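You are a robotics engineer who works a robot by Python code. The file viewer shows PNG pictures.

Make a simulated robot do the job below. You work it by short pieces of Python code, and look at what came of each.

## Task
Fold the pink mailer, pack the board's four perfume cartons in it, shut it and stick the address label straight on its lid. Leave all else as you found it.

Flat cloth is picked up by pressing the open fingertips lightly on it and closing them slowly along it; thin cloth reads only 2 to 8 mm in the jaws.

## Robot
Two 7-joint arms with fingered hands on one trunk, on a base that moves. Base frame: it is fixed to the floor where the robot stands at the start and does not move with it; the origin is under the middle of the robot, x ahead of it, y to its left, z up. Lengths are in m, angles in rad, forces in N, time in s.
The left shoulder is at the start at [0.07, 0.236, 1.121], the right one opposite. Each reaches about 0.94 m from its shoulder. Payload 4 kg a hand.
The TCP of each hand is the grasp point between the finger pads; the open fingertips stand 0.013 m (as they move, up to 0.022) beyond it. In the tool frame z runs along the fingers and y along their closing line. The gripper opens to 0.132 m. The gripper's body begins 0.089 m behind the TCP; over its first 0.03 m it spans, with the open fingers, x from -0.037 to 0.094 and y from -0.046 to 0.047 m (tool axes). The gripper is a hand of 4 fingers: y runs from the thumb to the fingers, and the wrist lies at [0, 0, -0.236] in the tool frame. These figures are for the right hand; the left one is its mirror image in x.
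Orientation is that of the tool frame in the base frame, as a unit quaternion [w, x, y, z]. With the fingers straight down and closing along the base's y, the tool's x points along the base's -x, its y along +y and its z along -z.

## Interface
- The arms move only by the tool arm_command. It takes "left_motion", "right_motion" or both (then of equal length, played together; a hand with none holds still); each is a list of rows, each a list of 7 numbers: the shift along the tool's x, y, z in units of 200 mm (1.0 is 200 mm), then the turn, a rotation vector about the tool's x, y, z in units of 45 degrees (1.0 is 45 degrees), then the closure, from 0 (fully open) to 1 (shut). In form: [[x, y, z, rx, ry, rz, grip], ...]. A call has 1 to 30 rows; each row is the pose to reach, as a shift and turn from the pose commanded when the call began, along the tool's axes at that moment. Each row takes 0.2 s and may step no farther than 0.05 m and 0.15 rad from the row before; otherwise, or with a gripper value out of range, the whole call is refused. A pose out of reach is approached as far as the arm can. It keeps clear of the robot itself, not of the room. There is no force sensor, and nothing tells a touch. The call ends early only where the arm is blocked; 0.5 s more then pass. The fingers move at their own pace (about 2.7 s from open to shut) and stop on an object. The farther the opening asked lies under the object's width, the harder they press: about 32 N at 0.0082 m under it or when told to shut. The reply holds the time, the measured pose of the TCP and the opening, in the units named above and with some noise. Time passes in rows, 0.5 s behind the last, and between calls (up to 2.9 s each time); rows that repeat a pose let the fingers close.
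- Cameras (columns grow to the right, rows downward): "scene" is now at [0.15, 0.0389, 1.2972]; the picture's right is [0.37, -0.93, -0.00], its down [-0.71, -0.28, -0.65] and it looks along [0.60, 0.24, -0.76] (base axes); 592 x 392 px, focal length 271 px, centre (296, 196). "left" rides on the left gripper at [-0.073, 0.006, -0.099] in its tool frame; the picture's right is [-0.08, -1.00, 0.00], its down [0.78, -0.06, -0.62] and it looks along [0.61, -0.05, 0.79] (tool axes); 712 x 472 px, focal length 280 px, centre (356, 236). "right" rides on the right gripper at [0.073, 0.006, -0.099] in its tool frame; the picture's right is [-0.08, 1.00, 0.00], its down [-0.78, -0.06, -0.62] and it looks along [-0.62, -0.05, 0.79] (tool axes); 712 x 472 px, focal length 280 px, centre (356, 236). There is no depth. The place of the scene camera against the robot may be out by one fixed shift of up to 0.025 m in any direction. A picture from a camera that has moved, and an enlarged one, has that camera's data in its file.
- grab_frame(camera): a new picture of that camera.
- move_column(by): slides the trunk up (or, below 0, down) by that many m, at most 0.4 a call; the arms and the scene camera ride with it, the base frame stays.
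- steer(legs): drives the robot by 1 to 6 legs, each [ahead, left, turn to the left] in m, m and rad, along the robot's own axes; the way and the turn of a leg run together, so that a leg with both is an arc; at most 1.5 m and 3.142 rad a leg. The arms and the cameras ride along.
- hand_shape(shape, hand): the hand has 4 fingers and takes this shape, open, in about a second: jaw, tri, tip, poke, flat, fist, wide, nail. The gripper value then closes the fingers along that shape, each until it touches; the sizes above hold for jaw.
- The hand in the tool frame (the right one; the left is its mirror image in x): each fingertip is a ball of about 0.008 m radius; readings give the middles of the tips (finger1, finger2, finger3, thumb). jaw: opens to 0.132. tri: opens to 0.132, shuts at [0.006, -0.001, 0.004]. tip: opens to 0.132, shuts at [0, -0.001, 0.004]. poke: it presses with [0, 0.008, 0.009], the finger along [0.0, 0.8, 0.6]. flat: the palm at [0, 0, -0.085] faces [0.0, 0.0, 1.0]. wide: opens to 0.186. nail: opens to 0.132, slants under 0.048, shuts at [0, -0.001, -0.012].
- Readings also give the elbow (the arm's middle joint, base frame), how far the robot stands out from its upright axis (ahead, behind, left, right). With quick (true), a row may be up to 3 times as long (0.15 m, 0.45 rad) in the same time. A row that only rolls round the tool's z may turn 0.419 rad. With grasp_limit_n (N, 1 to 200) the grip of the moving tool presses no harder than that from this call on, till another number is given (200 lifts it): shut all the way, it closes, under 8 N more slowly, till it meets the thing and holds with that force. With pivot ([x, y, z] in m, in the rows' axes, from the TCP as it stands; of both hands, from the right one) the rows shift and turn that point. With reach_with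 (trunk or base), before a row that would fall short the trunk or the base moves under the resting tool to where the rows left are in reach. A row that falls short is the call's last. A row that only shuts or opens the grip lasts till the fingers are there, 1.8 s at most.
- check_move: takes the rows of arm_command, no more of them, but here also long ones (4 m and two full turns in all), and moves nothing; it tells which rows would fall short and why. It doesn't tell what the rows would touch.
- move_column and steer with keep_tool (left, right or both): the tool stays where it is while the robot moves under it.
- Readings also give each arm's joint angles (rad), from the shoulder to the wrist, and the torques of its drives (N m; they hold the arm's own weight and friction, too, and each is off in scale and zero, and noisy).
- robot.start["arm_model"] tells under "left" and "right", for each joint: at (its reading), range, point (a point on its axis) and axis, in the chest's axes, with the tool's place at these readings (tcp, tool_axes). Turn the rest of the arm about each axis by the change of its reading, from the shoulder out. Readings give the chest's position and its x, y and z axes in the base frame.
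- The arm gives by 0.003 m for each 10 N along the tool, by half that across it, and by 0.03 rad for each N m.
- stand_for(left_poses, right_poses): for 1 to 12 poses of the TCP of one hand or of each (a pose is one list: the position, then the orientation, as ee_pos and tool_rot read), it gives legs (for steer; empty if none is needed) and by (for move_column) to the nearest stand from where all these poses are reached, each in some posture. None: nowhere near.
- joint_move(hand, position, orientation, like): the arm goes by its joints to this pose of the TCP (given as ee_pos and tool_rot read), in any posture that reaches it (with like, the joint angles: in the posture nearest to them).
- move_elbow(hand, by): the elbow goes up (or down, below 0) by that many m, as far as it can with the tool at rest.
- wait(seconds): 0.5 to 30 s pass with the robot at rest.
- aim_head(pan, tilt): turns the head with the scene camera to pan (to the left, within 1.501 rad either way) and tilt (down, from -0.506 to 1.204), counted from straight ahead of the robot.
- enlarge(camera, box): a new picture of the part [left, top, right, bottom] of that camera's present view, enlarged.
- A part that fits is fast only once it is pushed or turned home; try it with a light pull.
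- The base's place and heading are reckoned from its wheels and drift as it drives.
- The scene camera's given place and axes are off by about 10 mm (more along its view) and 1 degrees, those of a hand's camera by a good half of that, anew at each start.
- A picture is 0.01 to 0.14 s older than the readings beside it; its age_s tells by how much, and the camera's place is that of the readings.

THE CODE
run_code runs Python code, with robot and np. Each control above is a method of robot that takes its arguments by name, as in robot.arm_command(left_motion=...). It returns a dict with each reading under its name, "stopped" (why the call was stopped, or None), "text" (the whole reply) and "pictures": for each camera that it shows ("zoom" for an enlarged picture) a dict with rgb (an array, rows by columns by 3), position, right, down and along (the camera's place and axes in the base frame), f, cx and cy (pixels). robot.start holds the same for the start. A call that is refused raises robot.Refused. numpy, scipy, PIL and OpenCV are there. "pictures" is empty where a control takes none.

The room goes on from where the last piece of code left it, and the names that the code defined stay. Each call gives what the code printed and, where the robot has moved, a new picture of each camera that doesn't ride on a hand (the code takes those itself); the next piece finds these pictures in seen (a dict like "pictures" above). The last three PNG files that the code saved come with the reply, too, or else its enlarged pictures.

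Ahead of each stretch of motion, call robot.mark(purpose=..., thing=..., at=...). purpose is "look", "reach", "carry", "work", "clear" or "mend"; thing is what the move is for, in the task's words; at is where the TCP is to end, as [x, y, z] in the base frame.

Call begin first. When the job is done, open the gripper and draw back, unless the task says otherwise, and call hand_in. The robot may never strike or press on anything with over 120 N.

Request:
begin()

```text
The code runs in /workdir/runs/start0.
time: 0.0
left_ee_pos: [0.4092, 0.2608, 1.0281]
left_tool_rot: [-0.001, -0.001, 1.0, -0.001]
left_grip_width: 0.1318
left_shape: jaw
left_fingertips: [[-0.0224, 0.0735, 0.0048], [-0.0005, 0.0743, 0.0046], [0.0232, 0.0743, 0.0043], [0.0006, -0.0766, 0.0032]]
left_joint angles: [2.625, 0.85, -2.135, 2.166, -1.461, 0.689, -1.983]
left_joint torques: [11.22, -4.99, 6.89, -4.71, -0.06, 0.11, -0.05]
left_elbow: [0.2074, 0.4778, 1.3303]
right_ee_pos: [0.4041, -0.0674, 1.0483]
right_tool_rot: [-0.001, 0.0, 1.0, 0.001]
right_grip_width: 0.1321
right_shape: jaw
right_fingertips: [[0.0232, 0.0747, 0.0051], [0.0002, 0.0741, 0.005], [-0.0223, 0.0747, 0.0057], [-0.0005, -0.074, 0.004]]
right_joint angles: [2.337, 0.419, -1.681, 2.004, -1.459, 0.717, 1.587]
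right_joint torques: [14.72, 0.5, 6.55, -3.65, -0.17, 0.13, 0.17]
right_elbow: [0.3101, -0.3473, 1.3481]
trunk travel left (down, up): [-0.6, 0.34]
robot x, y, heading: [0.0013, -0.0012, 0.001]
stands out: [0.509, 0.288, 0.559, 0.41]
chest position: [0.003, 0.0012, 1.1189]
chest axes: [[1.0, 0.0, -0.0029], [0.0, 1.0, -0.0008], [0.0029, 0.0008, 1.0]]
head pan, tilt: [0.375, 0.864]
at 0 s; pictures: scene
```

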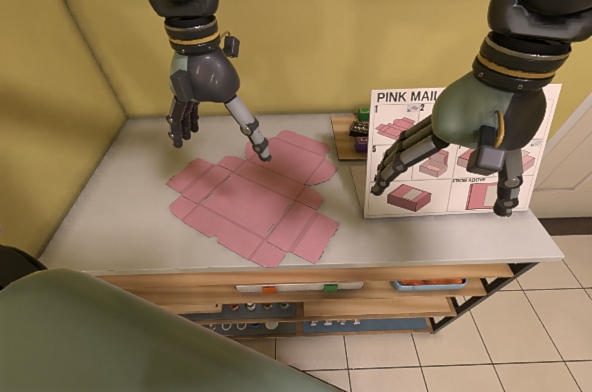

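```python
from PIL import Image
import json
print(robot.start.keys())
for k,v in robot.start.items():
    if k not in ('pictures','text'): print(k, v)
def sv(p,name):
    Image.fromarray(np.asarray(p['rgb']).astype(np.uint8)).save(name)
r=robot.grab_frame(camera='left'); pl=r['pictures']['left']; sv(pl,'l0.png')
r=robot.grab_frame(camera='right'); pr=r['pictures']['right']; sv(pr,'r0.png')
r=robot.enlarge(camera='scene',box=[340,70,580,230]); pz=r['pictures']['zoom']; sv(pz,'z0.png')
print({k:v for k,v in pz.items() if k!='rgb'}, pz['rgb'].shape)
print({k:v for k,v in pl.items() if k!='rgb'})
```

```text
dict_keys(['stopped', 'text', 'time', 'left_ee_pos', 'left_tool_rot', 'left_grip_width', 'left_shape', 'left_fingertips', 'left_joint angles', 'left_joint torques', 'left_elbow', 'right_ee_pos', 'right_tool_rot', 'right_grip_width', 'right_shape', 'right_fingertips', 'right_joint angles', 'right_joint torques', 'right_elbow', 'trunk travel left (down, up)', 'robot x, y, heading', 'stands out', 'chest position', 'chest axes', 'head pan, tilt', 'pictures', 'arm_model'])
stopped None
time 0.0
left_ee_pos [0.4092, 0.2608, 1.0281]
left_tool_rot [-0.001, -0.001, 1.0, -0.001]
left_grip_width 0.1318
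left_shape jaw
left_fingertips [[-0.0224, 0.0735, 0.0048], [-0.0005, 0.0743, 0.0046], [0.0232, 0.0743, 0.0043], [0.0006, -0.0766, 0.0032]]
left_joint angles [2.625, 0.85, -2.135, 2.166, -1.461, 0.689, -1.983]
left_joint torques [11.22, -4.99, 6.89, -4.71, -0.06, 0.11, -0.05]
left_elbow [0.2074, 0.4778, 1.3303]
right_ee_pos [0.4041, -0.0674, 1.0483]
right_tool_rot [-0.001, 0.0, 1.0, 0.001]
right_grip_width 0.1321
right_shape jaw
right_fingertips [[0.0232, 0.0747, 0.0051], [0.0002, 0.0741, 0.005], [-0.0223, 0.0747, 0.0057], [-0.0005, -0.074, 0.004]]
right_joint angles [2.337, 0.419, -1.681, 2.004, -1.459, 0.717, 1.587]
right_joint torques [14.72, 0.5, 6.55, -3.65, -0.17, 0.13, 0.17]
right_elbow [0.3101, -0.3473, 1.3481]
trunk travel left (down, up) [-0.6, 0.34]
robot x, y, heading [0.0013, -0.0012, 0.001]
stands out [0.509, 0.288, 0.559, 0.41]
chest position [0.003, 0.0012, 1.1189]
chest axes [[1.0, 0.0, -0.0029], [0.0, 1.0, -0.0008], [0.0029, 0.0008, 1.0]]
head pan, tilt [0.375, 0.864]
arm_model {'left': {'at': [2.6248, 0.8498, -2.13489, 2.1656, -1.46136, 0.68906, -1.98234], 'range': [[-1.15192, 2.96706], [-0.40143, 2.56563], [-2.56563, 2.56563], [0.03491, 2.51327], [-1.46608, 1.46608], [-2.00713, 2.00713], [-3.00197, 3.00197]], 'point': [[0.0668, 0.1614, 0.0006], [0.0668, 0.2346, 0.0007], [0.1006, 0.3129, 0.0606], [0.2039, 0.4779, 0.2096], [0.3556, 0.2403, 0.2065], [0.4015, 0.2603, 0.1461], [0.4018, 0.2603, 0.0911]], 'axis': [[0.0, -1.0, -0.0008], [-0.8708, -0.0004, 0.4916], [-0.3245, -0.7507, -0.5754], [0.5384, 0.3535, -0.7649], [-0.7046, -0.3091, -0.6388], [-0.4008, 0.9162, -0.0013], [-0.0041, -0.0004, 1.0]], 'slides': [False, False, False, False, False, False, False], 'tcp': [0.4025, 0.2604, -0.0902], 'tool_axes': [[-1.0, -0.0009, -0.0041], [-0.0009, 1.0, 0.0004], [0.0041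, 0.0004, -1.0]]}, 'right': {'at': [2.337, 0.41836, -1.68075, 2.00346, -1.45997, 0.7182, 1.58668], 'range': [[-1.15192, 2.96706], [-0.40143, 2.56563], [-2.56563, 2.56563], [0.03491, 2.51327], [-1.46608, 1.46608], [-2.00713, 2.00713], [-3.00197, 3.00197]], 'point': [[0.0668, -0.1631, 0.0003], [0.0668, -0.2364, 0.0003], [0.1352, -0.2788, 0.0665], [0.3064, -0.3491, 0.2273], [0.346, -0.07, 0.225], [0.3979, -0.0692, 0.1661], [0.3981, -0.0691, 0.1111]], 'axis': [[0.0, -1.0, -0.0008], [0.6954, 0.0006, -0.7186], [0.6566, -0.4067, 0.6351], [-0.6592, 0.0996, 0.7453], [0.7498, 0.0116, 0.6616], [-0.016, 0.9999, 0.0006], [0.0048, 0.0007, -1.0]], 'slides': [False, False, False, False, False, False, False], 'tcp': [0.399, -0.069, -0.0702], 'tool_axes': [[-1.0, -0.0001, -0.0048], [-0.0001, 1.0, 0.0007], [0.0048, 0.0007, -1.0]]}}
{'position': array([0.15  , 0.0389, 1.2972]), 'right': array([ 3.660e-01, -9.306e-01, -3.000e-04]), 'down': array([-0.71  , -0.279 , -0.6466]), 'along': array([ 0.6016,  0.2369, -0.7628]), 'f': 664.9, 'cx': -105.8, 'cy': 308.7, 'age_s': 0.045} (392, 592, 3)
{'position': array([0.4828, 0.2677, 1.1264]), 'right': array([ 0.0792, -0.9968,  0.001 ]), 'down': array([-0.7842, -0.0617,  0.6174]), 'along': array([-0.6154, -0.0496, -0.7867]), 'f': 280.1, 'cx': 356.0, 'cy': 236.0, 'age_s': 0.038}
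at 0 s; pictures: l0.png, r0.png, z0.png
```

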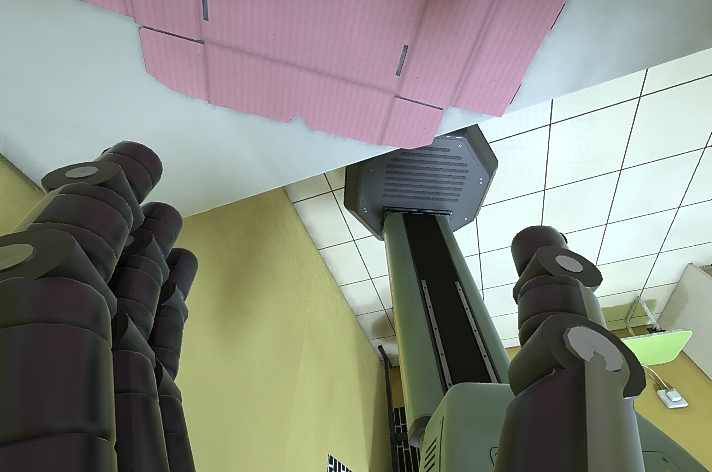

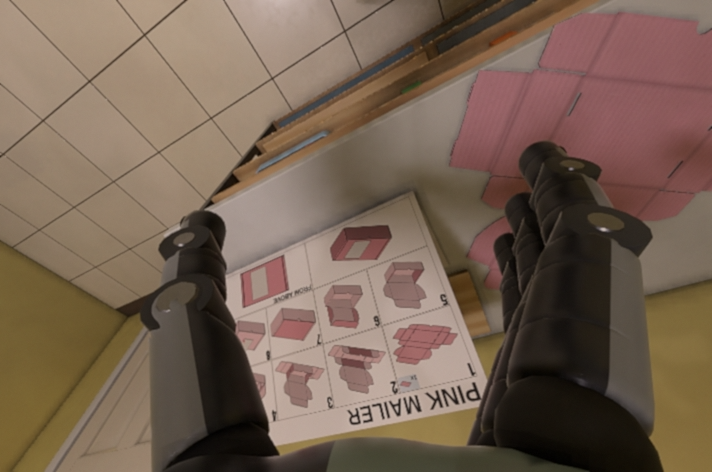

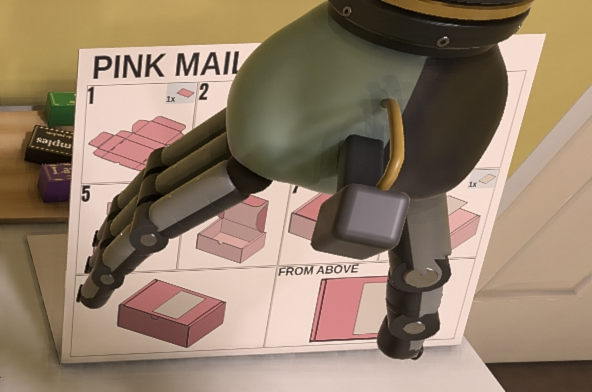

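```python
def enl(cam,box,name,rot=0):
    r=robot.enlarge(camera=cam,box=box); p=r['pictures']['zoom']
    im=Image.fromarray(p['rgb'].astype(np.uint8))
    if rot: im=im.rotate(rot)
    im.save(name); return p
p=enl('right',[310,310,480,425],'a.png',180)
p=enl('right',[230,320,380,420],'b.png',180)
p=enl('right',[300,245,450,345],'c.png',180)
```

```text
at 0 s; pictures: a.png, b.png, c.png
```

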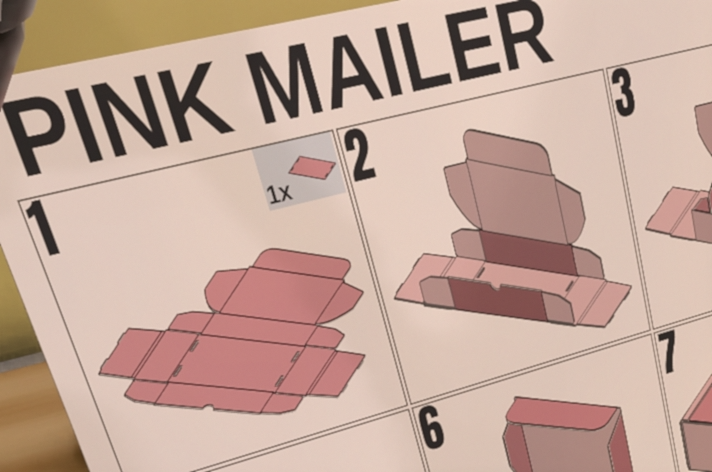

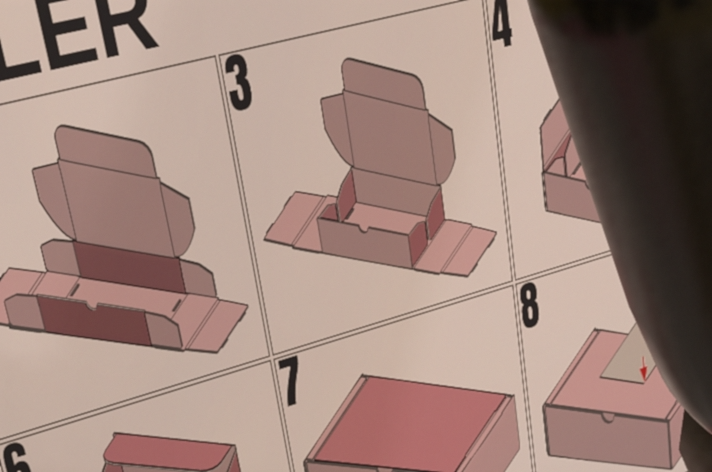

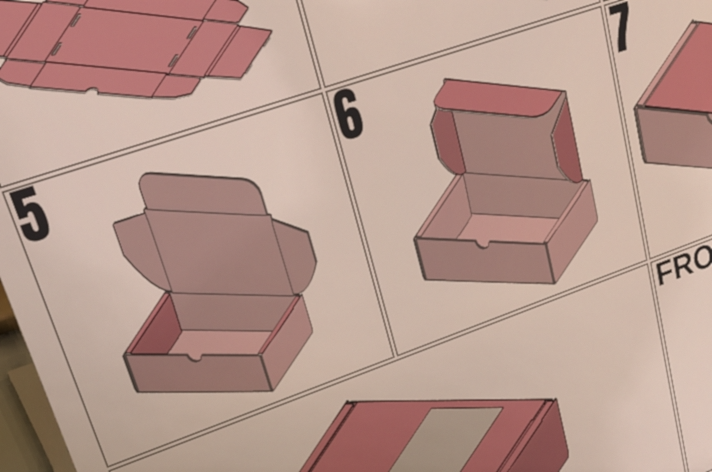

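```python
p=enl('right',[225,215,405,335],'a.png',180)
p=enl('scene',[150,120,360,280],'b.png')
p=enl('scene',[310,85,410,185],'c.png')
```

```text
at 0 s; pictures: a.png, b.png, c.png
```

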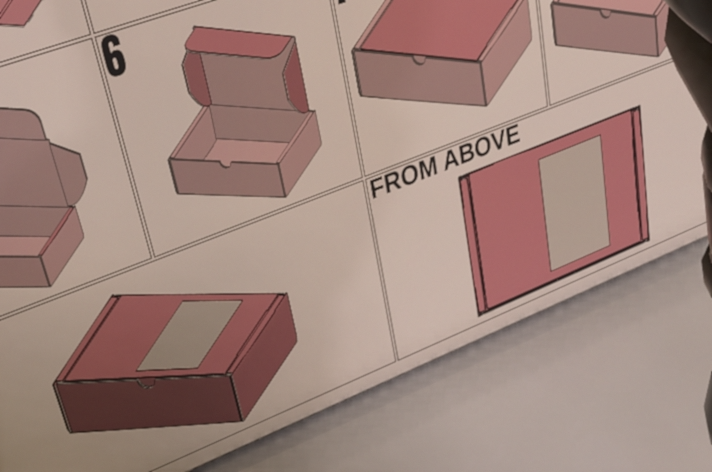

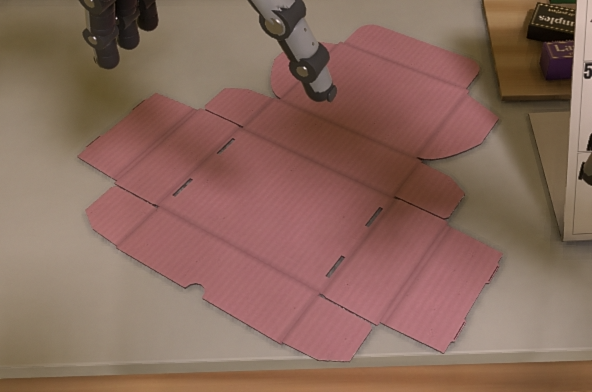

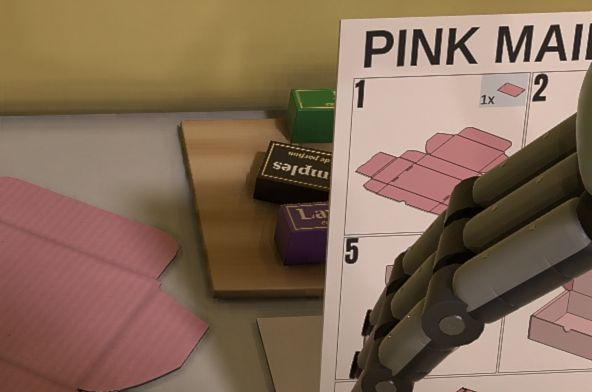

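```python
from scipy.spatial.transform import Rotation as R
from scipy.optimize import least_squares
import cv2
def ray(p,u,v):
    d=np.array(p['along'])+np.array(p['right'])*(u-p['cx'])/p['f']+np.array(p['down'])*(v-p['cy'])/p['f']
    return np.array(p['position']),d/np.linalg.norm(d)
def onz(p,u,v,z):
    o,d=ray(p,u,v); return o+d*(z-o[2])/d[2]
def proj(p,X):
    X=np.atleast_2d(X)-np.array(p['position'])
    M=np.array([p['right'],p['down'],p['along']]); c=X@np.linalg.inv(M)
    return np.c_[p['cx']+p['f']*c[:,0]/c[:,2],p['cy']+p['f']*c[:,1]/c[:,2]]
def tri(obs):
    A=np.zeros((3,3));b=np.zeros(3)
    for p,u,v in obs:
        o,d=ray(p,u,v);M=np.eye(3)-np.outer(d,d);A+=M;b+=M@o
    X=np.linalg.solve(A,b)
    return X,[round(float(np.linalg.norm(np.cross(X-ray(p,u,v)[0],ray(p,u,v)[1]))),4) for p,u,v in obs]
np.set_printoptions(precision=4,suppress=True)
zs=enl('scene',[150,125,360,275],'a.png')
zl=enl('left',[330,0,570,160],'b.png')
zr=enl('right',[440,0,712,230],'c.png')
```

```text
at 0 s; pictures: a.png, b.png, c.png
```

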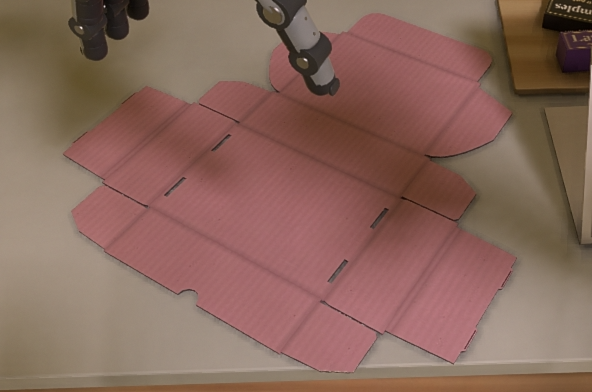

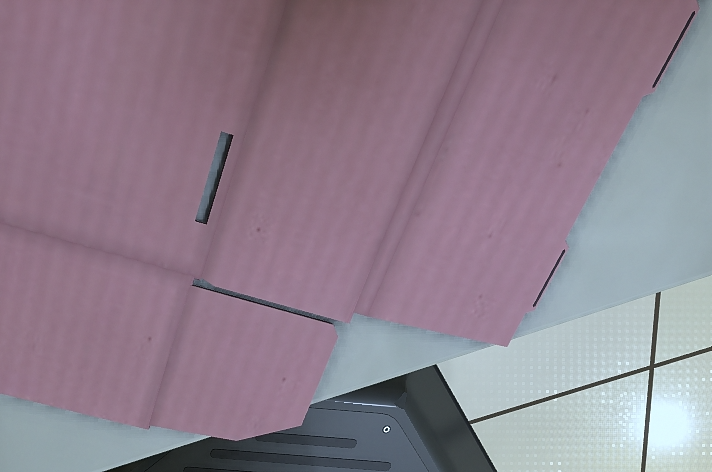

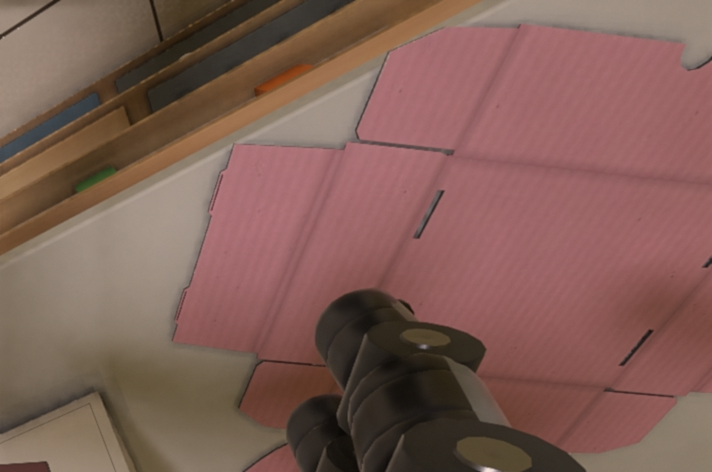

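```python
F={'A':[(zs,338,271),(zl,214,178),(zr,429,214)],'B':[(zs,454,363),(zl,508,346),(zr,234,144)],'C':[(zs,323,301),(zl,195,281),(zr,452,153)],'D':[(zs,280,351),(zl,150,428),(zr,521,25)]}
for k,o in F.items():
    print(k,tri(o),tri(o[1:]),tri(o[:2]),tri([o[0],o[2]]))
```

```text
A (array([0.4479, 0.2151, 0.766 ]), [0.0078, 0.0013, 0.0079]) (array([0.4459, 0.2138, 0.7568]), [0.0022, 0.0022]) (array([0.4492, 0.2167, 0.7769]), [0.0011, 0.0011]) (array([0.4479, 0.2161, 0.7649]), [0.0078, 0.0078])
B (array([0.3994, 0.087 , 0.7729]), [0.0099, 0.0026, 0.0098]) (array([0.3966, 0.0814, 0.7637]), [0.0027, 0.0027]) (array([0.4021, 0.0928, 0.7834]), [0.0026, 0.0026]) (array([0.3994, 0.0886, 0.7698]), [0.0097, 0.0097])
C (array([0.4142, 0.215 , 0.7668]), [0.0077, 0.0006, 0.0078]) (array([0.4111, 0.2145, 0.7567]), [0.0009, 0.0009]) (array([0.4161, 0.2168, 0.7773]), [0.0004, 0.0004]) (array([0.4137, 0.2138, 0.7686]), [0.0077, 0.0077])
D (array([0.3564, 0.2249, 0.771 ]), [0.0088, 0.0016, 0.009]) (array([0.3513, 0.2246, 0.7592]), [0.0002, 0.0002]) (array([0.3596, 0.2271, 0.7824]), [0.0004, 0.0004]) (array([0.3566, 0.2234, 0.7724]), [0.0089, 0.0089])
at 0 s; pictures: none, as the robot has not moved
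```

```python
from PIL import ImageDraw
def rect(p,z,x0,x1,y0,y1,s=0.0005,name=None,grid=0.05):
    # top-down: up = +x, left = +y
    H=int(round((x1-x0)/s));W=int(round((y1-y0)/s))
    xs=x1-(np.arange(H)+.5)*s; ys=y1-(np.arange(W)+.5)*s
    X=np.stack([np.repeat(xs,W),np.tile(ys,H),np.full(H*W,z)],1)
    uv=proj(p,X).reshape(H,W,2).astype(np.float32)-0.5
    im=cv2.remap(p['rgb'].astype(np.uint8),uv[...,0],uv[...,1],cv2.INTER_CUBIC)
    im=Image.fromarray(im); d=ImageDraw.Draw(im)
    if grid:
        for x in np.arange(np.ceil(x0/grid)*grid,x1,grid):
            d.text((2,(x1-x)/s),'%.2f'%x,fill=(255,255,0))
            for y in np.arange(np.ceil(y0/grid)*grid,y1,grid):
                u,v=(y1-y)/s,(x1-x)/s; d.line([u-3,v,u+3,v],fill=(0,255,255)); d.line([u,v-3,u,v+3],fill=(0,255,255))
        for y in np.arange(np.ceil(y0/grid)*grid,y1,grid):
            d.text(((y1-y)/s,2),'%.2f'%y,fill=(255,255,0))
    if name: im.save(name)
    return im
def quatR(q): return R.from_quat([q[1],q[2],q[3],q[0]])
st=robot.start
s0=robot.grab_frame(camera='scene')['pictures']['scene']
for h in ('left','right'):
    T=quatR(st[h+'_tool_rot']).apply(st[h+'_fingertips'])+st[h+'_ee_pos']
    print(h,T,proj(s0,T))
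za=enl('scene',[160,100,280,180],'a.png')
zb=enl('scene',[360,140,540,230],'b.png')
for h,z in (('left',za),('right',zb)):
    T=quatR(st[h+'_tool_rot']).apply(st[h+'_fingertips'])+st[h+'_ee_pos']
    print(h,proj(z,T))
rect(s0,0.775,0.25,1.1,-0.45,0.85,s=0.001,name='c.png');
```

```text
left [[0.4314 0.3343 1.0231]
 [0.4095 0.3351 1.0234]
 [0.3858 0.335  1.0237]
 [0.4087 0.1842 1.0251]] [[192.0017 132.4357]
 [183.4139 139.9771]
 [173.956  148.7595]
 [268.4232 163.0565]]
right [[ 0.3809  0.0073  1.0434]
 [ 0.4039  0.0067  1.0434]
 [ 0.4264  0.0073  1.0427]
 [ 0.4046 -0.1414  1.0442]] [[391.1801 203.511 ]
 [394.5356 190.2309]
 [396.4602 178.4223]
 [529.4338 225.6605]]
left [[158.8698 158.9726]
 [116.7945 195.9207]
 [ 70.4564 238.9495]
 [533.2898 308.9965]]
right [[102.5    256.9   ]
 [113.5347 213.2282]
 [119.8638 174.3956]
 [557.1481 329.7388]]
at 0 s; pictures: a.png, b.png, c.png
```

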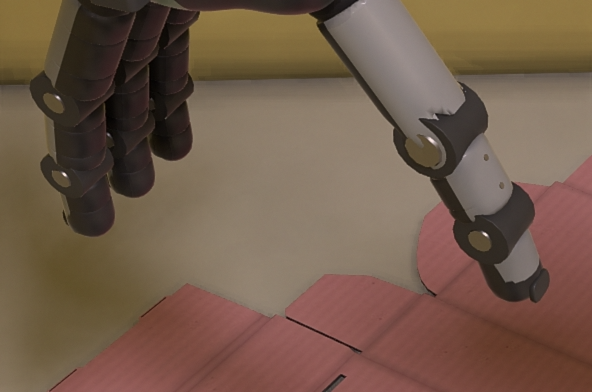

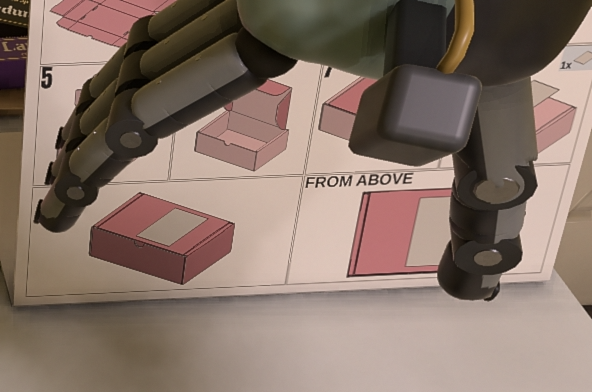

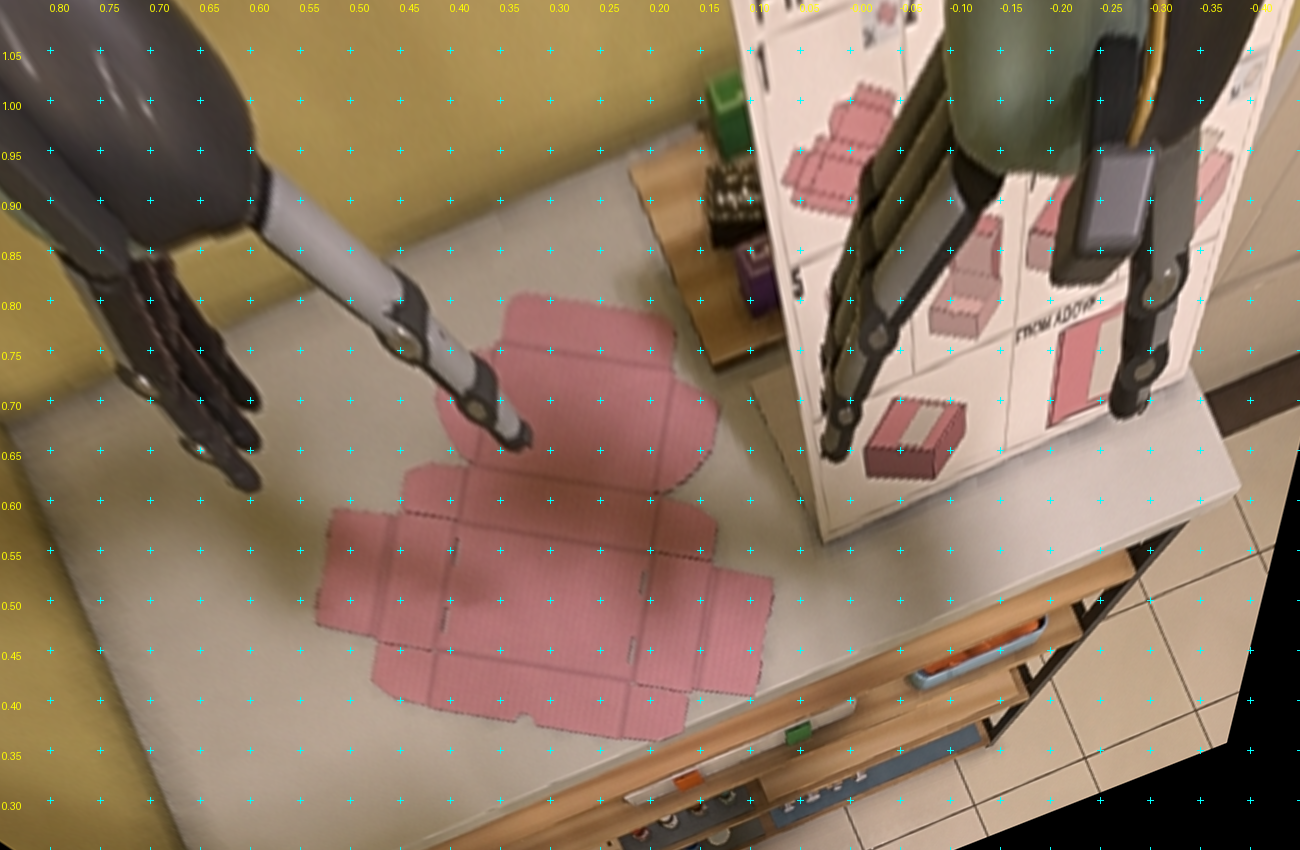

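```python
def tips(st,h): return quatR(st[h+'_tool_rot']).apply(st[h+'_fingertips'])+st[h+'_ee_pos']
TL=tips(st,'left');TR=tips(st,'right')
obsS=[(za,172,140,TL[0]),(za,132,177,TL[1]),(za,90,214,TL[2]),(za,513,281,TL[3]),(zb,58,212,TR[0]),(zb,468,277,TR[3])]
for k,o in F.items():
    obsS.append((o[0][0],o[0][1],o[0][2],tri(o[1:])[0]))
def corr(p,x):
    q=dict(p); M=np.array([p['right'],p['down'],p['along']]).T
    M2=M@R.from_rotvec(x[3:6]).as_matrix()
    q['position']=np.array(p['position'])+M@x[:3]
    q['right'],q['down'],q['along']=M2.T
    return q
def res(x):
    r=[]
    for p,u,v,X in obsS:
        o,d=ray(corr(p,x),u,v); e=X-o; r+=list((e-d*(e@d))/0.002)
    return np.r_[r,x[:3]/0.02,x[3:]/0.02]
s=least_squares(res,np.zeros(6)); print(s.x, s.fun[:-6].reshape(-1,3)*2)
xs_=s.x
print(corr(s0,xs_)['position'])
```

```text
[ 0.0116  0.0209 -0.0291  0.0152 -0.0081  0.0011] [[-0.7226 -0.0041 -0.7996]
 [ 0.1946 -0.0125  0.1836]
 [-0.3507  0.1505 -0.1581]
 [ 1.6006 -0.9012  1.0768]
 [-1.1348  0.6053 -1.1495]
 [-0.3939 -0.8527  0.0821]
 [-0.0444 -0.2304 -0.1095]
 [ 2.2538 -1.0376  1.0022]
 [-0.7296  1.6295  0.2008]
 [-0.9535  0.4181 -0.2421]]
[0.122  0.0154 1.3059]
at 0 s; pictures: none, as the robot has not moved
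```

```python
rect(corr(zs,xs_),0.76,0.32,0.85,0.03,0.58,s=0.0005,name='a.png');
c0=corr(s0,xs_)
for nm,uv in dict(tabFL=(43,266),tabFR=(564,258),tabBL=(128,118),tabB=(365,114),cardBL=(364,218),cardBR=(528,211),footL=(348,165),boardFL=(338,160),boardBL=(331,116)).items():
    print(nm,onz(c0,*uv,0.76))
# card corners
print('cardBL',tri([(c0,364,218),(pr,412,193)]))
print('cardTL',tri([(c0,371,90),(pr,486,378)]))
pa=enl('scene',[200,260,500,345],'b.png')
pb=enl('left',[120,0,340,140],'c.png')
```

```text
tabFL [0.1717 0.6375 0.76  ]
tabFR [ 0.6105 -0.4232  0.76  ]
tabBL [0.6898 0.8963 0.76  ]
tabB [1.0209 0.109  0.76  ]
cardBL [0.5579 0.0111 0.76  ]
cardBR [ 0.7307 -0.3694  0.76  ]
footL [0.7332 0.0974 0.76  ]
boardFL [0.7439 0.1311 0.76  ]
boardBL [0.9643 0.2199 0.76  ]
cardBL (array([0.5548, 0.0108, 0.7633]), [0.0005, 0.0005])
cardTL (array([0.7272, 0.0794, 0.9839]), [0.0147, 0.0147])
at 0 s; pictures: a.png, b.png, c.png
```

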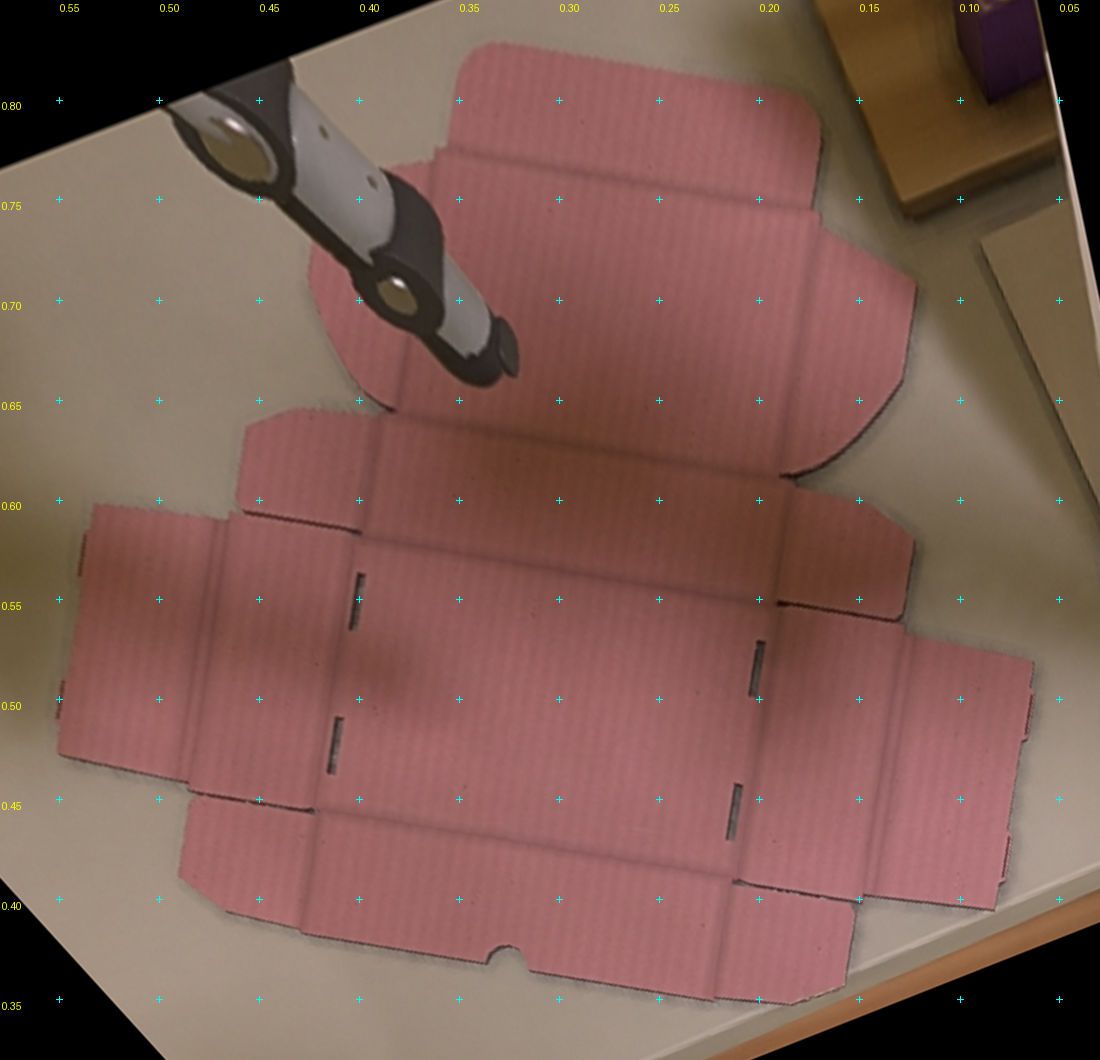

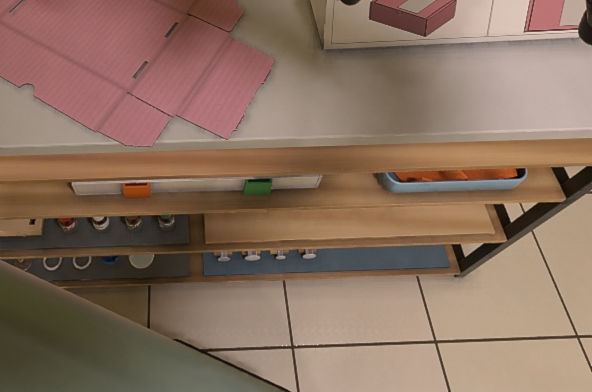

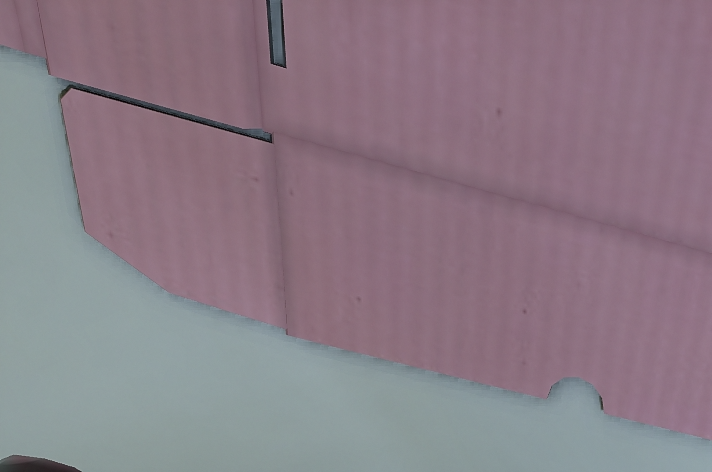

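```python
AM=robot.start['arm_model']
def fk(h,q,full=False):
    m=AM[h]; Rm=np.eye(3); t=np.zeros(3); pts=[]; axs=[]
    for i in range(7):
        p=np.array(m['point'][i]); a=np.array(m['axis'][i]); a=a/np.linalg.norm(a)
        pts.append(Rm@p+t); axs.append(Rm@a)
        Ri=R.from_rotvec(a*(q[i]-m['at'][i])).as_matrix()
        t=Rm@(p-Ri@p)+t; Rm=Rm@Ri
    P=Rm@np.array(m['tcp'])+t; Rt=Rm@np.array(m['tool_axes']).T
    return (P,Rt,np.array(pts),np.array(axs)) if full else (P,Rt)
for h in ('left','right'):
    P,Rt,pts,axs=fk(h,np.zeros(7),True); print(h,P,'\n',Rt,'\n',pts,'\n',axs)
robot.mark(purpose='reach',thing='pink mailer',at=[0.404,-0.067,1.048])
S=robot.hand_shape(shape='nail',hand='right'); print(S['text'])
p=enl('scene',[340,70,580,230],'a.png')
r=robot.grab_frame(camera='right'); sv(r['pictures']['right'],'b.png')
```

```text
left [ 0.0694  0.2355 -0.9416] 
 [[-0.0001  1.      0.0028]
 [ 1.      0.0001  0.0007]
 [ 0.0007  0.0028 -1.    ]] 
 [[ 0.0668  0.1614  0.0006]
 [ 0.0668  0.2346  0.0006]
 [ 0.0671  0.2348 -0.1036]
 [ 0.0992  0.235  -0.3466]
 [ 0.0685  0.2352 -0.6269]
 [ 0.0688  0.2352 -0.7053]
 [ 0.0689  0.2353 -0.7603]] 
 [[ 0.     -1.     -0.0008]
 [ 1.     -0.      0.0029]
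 [-0.0028 -0.0009  1.    ]
 [-0.     -1.     -0.0008]
 [ 1.     -0.      0.0029]
 [ 0.     -1.     -0.0007]
 [-0.0028 -0.0007  1.    ]]
right [ 0.0697 -0.2356 -0.9421] 
 [[ 0.0001  1.      0.0028]
 [ 1.     -0.0001  0.0008]
 [ 0.0008  0.0028 -1.    ]] 
 [[ 0.0668 -0.1631  0.0003]
 [ 0.0668 -0.2364  0.0002]
 [ 0.0672 -0.2363 -0.104 ]
 [ 0.0993 -0.2361 -0.3471]
 [ 0.0687 -0.2359 -0.6273]
 [ 0.069  -0.2357 -0.7058]
 [ 0.0692 -0.2357 -0.7608]] 
 [[ 0.     -1.     -0.0008]
 [-1.      0.     -0.0028]
 [ 0.0028  0.0009 -1.    ]
 [-0.0001 -1.     -0.0009]
 [-1.      0.0001 -0.0029]
 [-0.0001 -1.     -0.0009]
 [ 0.0028  0.0008 -1.    ]]
time: 0.9
left_ee_pos: [0.4094, 0.2612, 1.0282]
left_tool_rot: [-0.001, -0.001, 1.0, -0.001]
left_grip_width: 0.1318
left_shape: jaw
left_fingertips: [[-0.0224, 0.0735, 0.0048], [-0.0005, 0.0743, 0.0046], [0.0232, 0.0743, 0.0043], [0.0006, -0.0766, 0.0032]]
left_joint angles: [2.625, 0.85, -2.136, 2.164, -1.463, 0.689, -1.986]
left_joint torques: [11.18, -5.48, 6.66, -4.9, -0.03, 0.13, -0.05]
left_elbow: [0.2074, 0.4778, 1.3303]
right_ee_pos: [0.4043, -0.0673, 1.0484]
right_tool_rot: [-0.001, 0.0, 1.0, 0.0]
right_grip_width: 0.1322
right_shape: nail
right_fingertips: [[0.0236, 0.0993, -0.0091], [0.0002, 0.0741, 0.005], [-0.0237, 0.0999, -0.0091], [0.0001, -0.076, 0.0044]]
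right_joint angles: [2.337, 0.417, -1.681, 2.002, -1.461, 0.719, 1.585]
right_joint torques: [15.17, -0.08, 6.36, -3.82, -0.17, 0.2, 0.21]
right_elbow: [0.3101, -0.3473, 1.3481]
trunk travel left (down, up): [-0.6, 0.34]
robot x, y, heading: [0.0013, -0.0012, 0.001]
stands out: [0.509, 0.288, 0.559, 0.41]
chest position: [0.003, 0.0012, 1.1189]
chest axes: [[1.0, 0.0, -0.0029], [0.0, 1.0, -0.0008], [0.0029, 0.0008, 1.0]]
head pan, tilt: [0.375, 0.864]
at 1 s; pictures: scene, a.png, b.png
```

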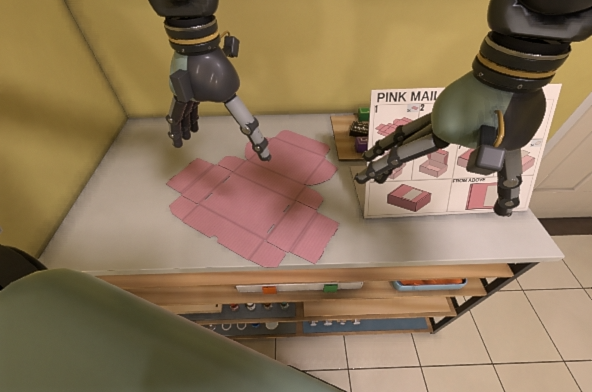

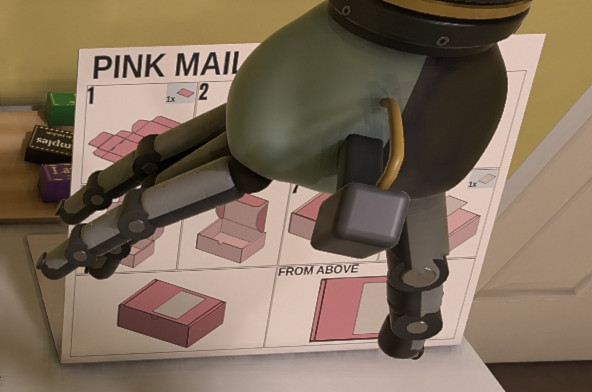

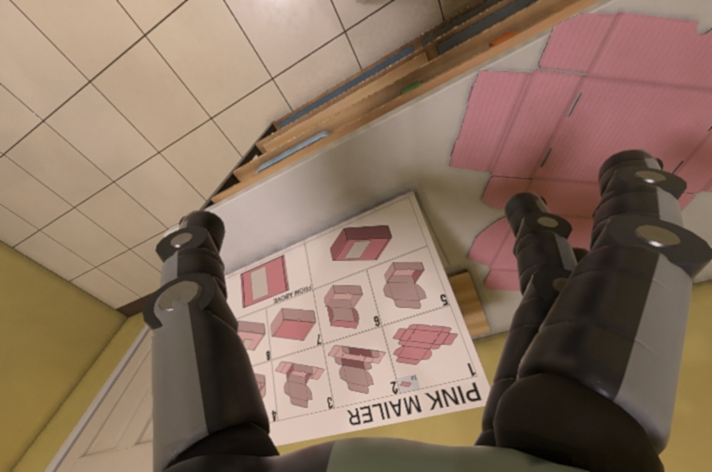

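```python
z1=enl('scene',[215,105,315,171],'a.png')
z2=enl('scene',[340,135,440,201],'b.png')
z3=enl('right',[470,170,590,250],'c.png')
```

```text
at 1 s; pictures: a.png, b.png, c.png
```

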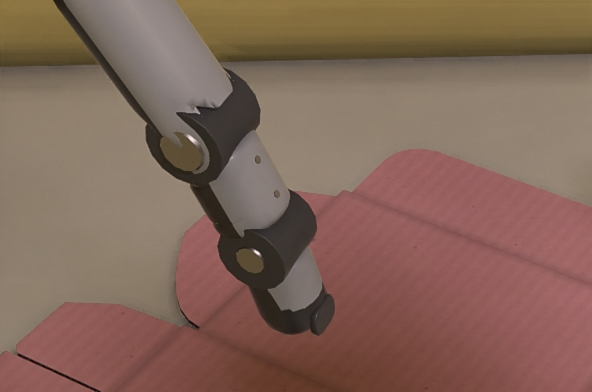

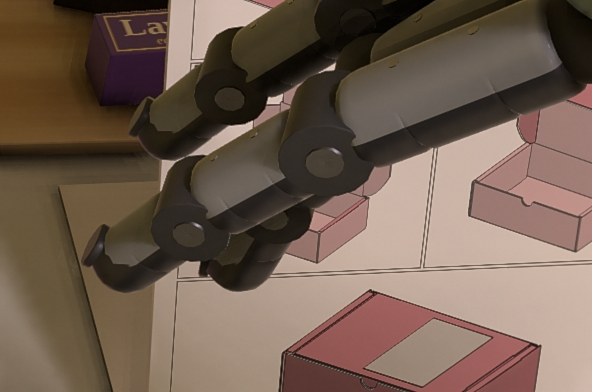

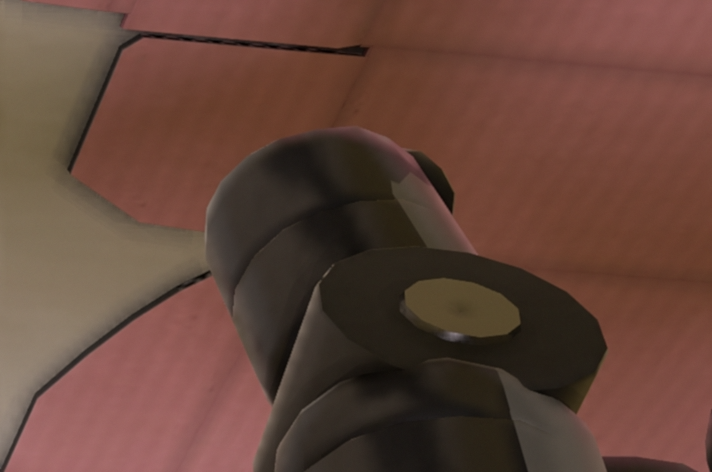

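```python
def Rz(a): return R.from_rotvec([0,0,a]).as_matrix()
def Rx(a): return R.from_rotvec([a,0,0]).as_matrix()
def Ry(a): return R.from_rotvec([0,a,0]).as_matrix()
D=np.pi/180
def ik(h,P,Rt,q0,ey=None,w=0.02):
    # P,Rt in chest frame
    rg=np.array(AM[h]['range']); mid=rg.mean(1); half=(rg[:,1]-rg[:,0])/2
    def f(q):
        p,r,pts,_=fk(h,q,True)
        e=[*(p-P)*100,*R.from_matrix(r@Rt.T).as_rotvec()*20,*(w*5*((q-mid)/half)**4)]
        if ey is not None: e.append((abs(pts[3][1])-ey)*1.0)
        return e
    s=least_squares(f,np.clip(q0,rg[:,0]+1e-3,rg[:,1]-1e-3),bounds=(rg[:,0],rg[:,1]))
    p,r,pts,_=fk(h,s.x,True)
    return s.x,np.linalg.norm(p-P),np.linalg.norm(R.from_matrix(r@Rt.T).as_rotvec()),pts
def toolR(z,y):
    z=np.array(z,float);z/=np.linalg.norm(z);y=np.array(y,float);y-=z*(y@z);y/=np.linalg.norm(y)
    return np.c_[np.cross(y,z),y,z]
def best_ik(h,P,Rt,ey=0.3):
    out=[]
    for j7 in (-2,0,2):
      for j6 in (-1,0.5):
        q,ep,er,pts=ik(h,P,Rt,np.array([0.3,0.3,-0.2,1.4,0,j6,j7]),ey)
        rg=np.array(AM[h]['range']); m=np.min(np.minimum(q-rg[:,0],rg[:,1]-q))
        out.append((ep*10+er-0.02*min(m,.3)+0.02*abs(abs(pts[3][1])-ey),q,ep,er,pts))
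    out.sort(key=lambda t:t[0]); return out[0][1:]
# robot-local planning: x ahead, y left; box centre at (0.45,0.07)
s45=np.sin(45*D)
for zc in (1.2,1.28,1.36):
    print('chest',zc)
    tests=[('left','front',(0.33,0.13,0.78),toolR((1,0,-1),(1,0,1))),
     ('left','lidflap',(0.665,0.20,0.78),toolR((0,-1,-1.3),(0,-1,1))),
     ('left','side',(0.45,0.29,0.78),toolR((0,-1,-1.3),(0,-1,1))),
     ('left','roll',(0.45,0.19,0.88),toolR((0,0,-1),(0,-1,0))),
     ('left','roll2',(0.45,0.17,0.78),toolR((0,0,-1),(0,-1,0))),
     ('right','hold',(0.45,-0.065,0.775),toolR((0,0,-1),(0,1,0))),
     ('right','hold0',(0.43,-0.05,0.775),Rz(-32*D)@toolR((0,0,-1),(0,1,0))),
     ('right','side',(0.45,-0.15,0.78),toolR((0,1,-1.3),(0,1,1))),
     ('right','roll',(0.45,-0.05,0.88),toolR((0,0,-1),(0,1,0)))]
    for h,n,P,Rt in tests:
        q,ep,er,pts=best_ik(h,np.array(P)-[0,0,zc],Rt)
        print(h,n,np.round(q,2),round(ep,3),round(er,2),'elbow',np.round(pts[3]+[0,0,zc],2),'wr',np.round(pts[5]+[0,0,zc],2))
```

```text
chest 1.2
left front [-0.62  0.22 -0.82  2.46  1.15 -0.7  -0.57] 0.0 0.0 elbow [-0.11  0.29  0.91] wr [0.16 0.13 0.95]
left lidflap [ 1.32  0.43 -1.59  0.55 -1.21  0.63  0.16] 0.0 0.0 elbow [0.39 0.35 1.12] wr [0.66 0.34 0.97]
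left side [ 0.39  1.   -0.41  1.62 -1.47  0.12  0.26] 0.0 0.0 elbow [0.17 0.52 1.03] wr [0.45 0.43 0.97]
left roll [ 2.25  0.45 -2.54  2.11 -0.76  0.24  1.46] 0.0 0.0 elbow [0.33 0.37 1.38] wr [0.45 0.19 1.12]
left roll2 [ 1.93  0.42 -2.45  1.98 -0.78  0.04  1.42] 0.0 0.0 elbow [0.38 0.36 1.29] wr [0.45 0.17 1.02]
right hold [ 1.69  0.29 -2.09  1.83 -1.07 -0.01  1.51] 0.0 0.0 elbow [ 0.41 -0.31  1.22] wr [ 0.45 -0.07  1.01]
right hold0 [ 1.66  0.27 -2.05  1.87 -1.11 -0.05  2.13] 0.0 0.0 elbow [ 0.41 -0.3   1.22] wr [ 0.43 -0.05  1.01]
right side [ 0.44  0.76 -0.48  1.81 -1.47 -0.13  0.55] 0.0 0.0 elbow [ 0.2  -0.47  0.98] wr [ 0.45 -0.29  0.97]
right roll [ 1.95  0.27 -2.07  1.94 -1.08  0.21  1.63] 0.0 0.0 elbow [ 0.39 -0.3   1.31] wr [ 0.45 -0.05  1.12]
chest 1.28
left front [-0.66  0.27 -0.69  2.22  0.83 -0.61 -0.2 ] 0.0 0.0 elbow [-0.12  0.31  1.  ] wr [0.16 0.13 0.95]
left lidflap [ 0.89  0.1   0.73  0.37 -0.8  -1.47 -1.27] 0.0 0.0 elbow [0.35 0.29 1.08] wr [0.66 0.34 0.97]
left side [ 0.32  0.84 -0.35  1.4  -1.47 -0.03  0.04] 0.0 0.0 elbow [0.17 0.49 1.06] wr [0.45 0.43 0.97]
left roll [ 2.02  0.45 -2.53  2.03 -0.74  0.08  1.41] 0.0 0.0 elbow [0.37 0.37 1.4 ] wr [0.45 0.19 1.12]
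left roll2 [ 1.68  0.42 -2.41  1.83 -0.78 -0.08  1.33] 0.0 0.0 elbow [0.39 0.36 1.3 ] wr [0.45 0.17 1.02]
right hold [ 1.45  0.29 -2.04  1.67 -1.08 -0.16  1.37] 0.0 0.0 elbow [ 0.4  -0.31  1.22] wr [ 0.45 -0.07  1.01]
right hold0 [ 1.42  0.27 -2.01  1.7  -1.11 -0.21  1.98] 0.0 0.0 elbow [ 0.4  -0.3   1.22] wr [ 0.43 -0.05  1.01]
right side [ 0.3   0.6  -0.36  1.59 -1.46 -0.28  0.28] 0.0 0.0 elbow [ 0.18 -0.42  1.01] wr [ 0.45 -0.29  0.97]
right roll [ 1.73  0.26 -2.06  1.84 -1.1   0.03  1.55] 0.0 0.0 elbow [ 0.41 -0.3   1.32] wr [ 0.45 -0.05  1.12]
chest 1.36
left front [-0.62  0.26 -0.64  1.96  0.67 -0.48  0.02] 0.0 0.0 elbow [-0.11  0.31  1.07] wr [0.16 0.13 0.95]
left lidflap [ 1.05  0.21 -2.36  0.18 -0.    1.1   1.07] 0.007 0.04 elbow [0.35 0.29 1.17] wr [0.65 0.34 0.97]
left side [ 0.56 -0.23  1.42  1.25 -0.99 -2.   -1.69] 0.0 0.0 elbow [0.25 0.19 1.07] wr [0.45 0.43 0.97]
left roll [ 0.08  0.18 -0.36  1.9   0.52 -1.97 -1.71] 0.0 0.0 elbow [0.13 0.29 1.02] wr [0.45 0.19 1.12]
left roll2 [ 0.05  0.06 -0.37  1.63  0.72 -1.68 -1.92] 0.0 0.0 elbow [0.11 0.24 1.02] wr [0.45 0.17 1.02]
right hold [ 1.18  0.28 -1.91  1.44 -1.08 -0.31  1.15] 0.0 0.0 elbow [ 0.38 -0.3   1.22] wr [ 0.45 -0.07  1.01]
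right hold0 [ 1.16  0.26 -1.89  1.48 -1.1  -0.36  1.75] 0.0 0.0 elbow [ 0.38 -0.3   1.21] wr [ 0.43 -0.05  1.01]
right side [ 0.24  0.44 -0.25  1.31 -1.41 -0.42 -0.04] 0.0 0.0 elbow [ 0.17 -0.38  1.06] wr [ 0.45 -0.29  0.97]
right roll [ 1.49  0.26 -2.02  1.7  -1.11 -0.13  1.42] 0.0 0.0 elbow [ 0.41 -0.3   1.32] wr [ 0.45 -0.05  1.12]
at 1 s; pictures: none, as the robot has not moved
```

```python
zb_=enl('left',[320,110,520,245],'a.png')
UT=np.array([0.924,0.382,0]);VT=np.array([-0.382,0.924,0])
for z in (0.1,0.15,0.2,0.25,0.3):
    print(z,[np.round(onz(pl,u,v,z)[:2],3) for u,v in ((346,168),(345,204),(378,236),(472,222),(497,165),(477,125))])
# shelf foot, right front leg on the floor
for uv in ((433,333),):
    X=onz(c0,*uv,0.0); print(X,X@UT,X@VT)
for uv in ((43,266),(300,265),(564,258)):
    X=onz(c0,*uv,0.76); print(X,X@UT,X@VT)
for uv in ((187,217),(285,186),(552,98),(711,52)):
    X=onz(pl,*uv,0.76); print('L',X,X@UT,X@VT)
for uv in ((215,203),(440,85),(600,2)):
    X=onz(pr,*uv,0.76); print('R',X,X@UT,X@VT)
```

```text
0.1 [array([0.014, 0.269]), array([-0.15 ,  0.264]), array([-0.312,  0.101]), array([-0.2  , -0.309]), array([ 0.073, -0.316]), array([ 0.214, -0.186])]
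0.15 [array([0.037, 0.269]), array([-0.12 ,  0.264]), array([-0.273,  0.109]), array([-0.167, -0.281]), array([ 0.093, -0.287]), array([ 0.227, -0.164])]
0.2 [array([0.06 , 0.269]), array([-0.089,  0.264]), array([-0.235,  0.117]), array([-0.133, -0.253]), array([ 0.113, -0.259]), array([ 0.24 , -0.142])]
0.25 [array([0.082, 0.269]), array([-0.058,  0.264]), array([-0.196,  0.125]), array([-0.1  , -0.225]), array([ 0.133, -0.23 ]), array([ 0.253, -0.12 ])]
0.3 [array([0.105, 0.269]), array([-0.027,  0.264]), array([-0.157,  0.133]), array([-0.067, -0.197]), array([ 0.153, -0.202]), array([ 0.266, -0.098])]
[ 0.6524 -0.4149  0.    ] 0.4443001591891588 -0.6325780838564082
[0.1717 0.6375 0.76  ] 0.402195155571234 0.5234912422058287
[0.3809 0.1134 0.76  ] 0.3952547724025024 -0.04071695455370992
[ 0.6105 -0.4232  0.76  ] 0.4024170297768548 -0.62420175408354
L [0.2133 0.5134 0.76  ] 0.39316430513665046 0.3929084754641541
L [0.2804 0.3551 0.76  ] 0.3947894172722116 0.22101216887684538
L [0.4244 0.0268 0.76  ] 0.40243518688703267 -0.13735794828737652
L [ 0.4828 -0.1237  0.76  ] 0.39887246776515567 -0.2987845937961208
R [ 0.5494 -0.3032  0.76  ] 0.3918340856892123 -0.49008182342205275
R [0.4071 0.0389 0.76  ] 0.39096359017894333 -0.11959896541855859
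R [0.341  0.1997 0.76  ] 0.391395308462588 0.05422314495511083
at 1 s; pictures: a.png
```

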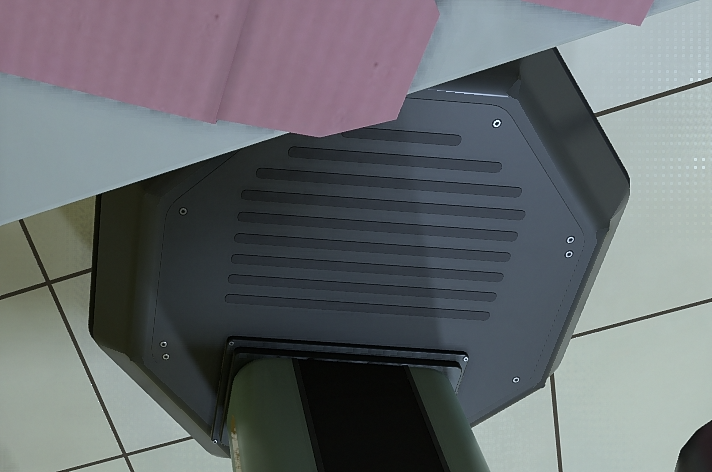

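```python
def brief(S):
    print('t',S['time'],'stopped',S['stopped'])
    for h in ('left','right'):
        print(h,S[h+'_ee_pos'],S[h+'_tool_rot'],'w',S[h+'_grip_width'],'q',S[h+'_joint angles'],'tq',S[h+'_joint torques'],'elb',S[h+'_elbow'])
    print('base',S['robot x, y, heading'],'chest',S['chest position'],'out',S['stands out'])
robot.mark(purpose='reach',thing='pink mailer',at=[0.49,0.05,1.23])
S=robot.move_column(by=0.18); brief(S)
S=robot.steer(legs=[[0.0946,-0.0634,0.392]]); brief(S)
def grab(c): return robot.grab_frame(camera=c)['pictures'][c]
s1=grab('scene'); l1=grab('left'); r1=grab('right'); S1=S
sv(l1,'a.png'); sv(r1,'b.png')
```

```text
t 3.6 stopped None
left [0.4087, 0.2614, 1.2052] [-0.002, -0.001, 1.0, -0.001] w 0.1318 q [2.627, 0.848, -2.135, 2.162, -1.464, 0.693, -1.984] tq [11.7, -5.66, 6.96, -4.73, -0.13, 0.23, -0.02] elb [0.2067, 0.4796, 1.506]
right [0.4052, -0.0668, 1.2271] [-0.001, 0.0, 1.0, 0.0] w 0.1321 q [2.339, 0.415, -1.681, 2.0, -1.463, 0.723, 1.585] tq [15.79, 0.85, 6.57, -3.3, -0.3, 0.24, 0.13] elb [0.3095, -0.3459, 1.5275]
base [0.0013, -0.0012, 0.001] chest [0.0047, 0.0015, 1.2974] out [0.51, 0.288, 0.559, 0.409]
t 5.7 stopped None
left [0.3899, 0.3487, 1.206] [-0.002, -0.187, 0.982, -0.002] w 0.1318 q [2.627, 0.848, -2.135, 2.161, -1.466, 0.695, -1.988] tq [12.0, -4.9, 7.02, -4.4, -0.14, 0.22, 0.0] elb [0.1194, 0.4768, 1.5064]
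right [0.507, 0.0404, 1.227] [-0.002, -0.186, 0.983, -0.001] w 0.1321 q [2.34, 0.417, -1.682, 1.998, -1.464, 0.723, 1.581] tq [15.69, 0.76, 7.05, -3.01, -0.18, 0.21, 0.3] elb [0.5208, -0.2563, 1.5251]
base [0.1018, -0.049, 0.378] chest [0.1079, -0.0434, 1.2982] out [0.511, 0.288, 0.558, 0.41]
at 6 s; pictures: scene, a.png, b.png
```

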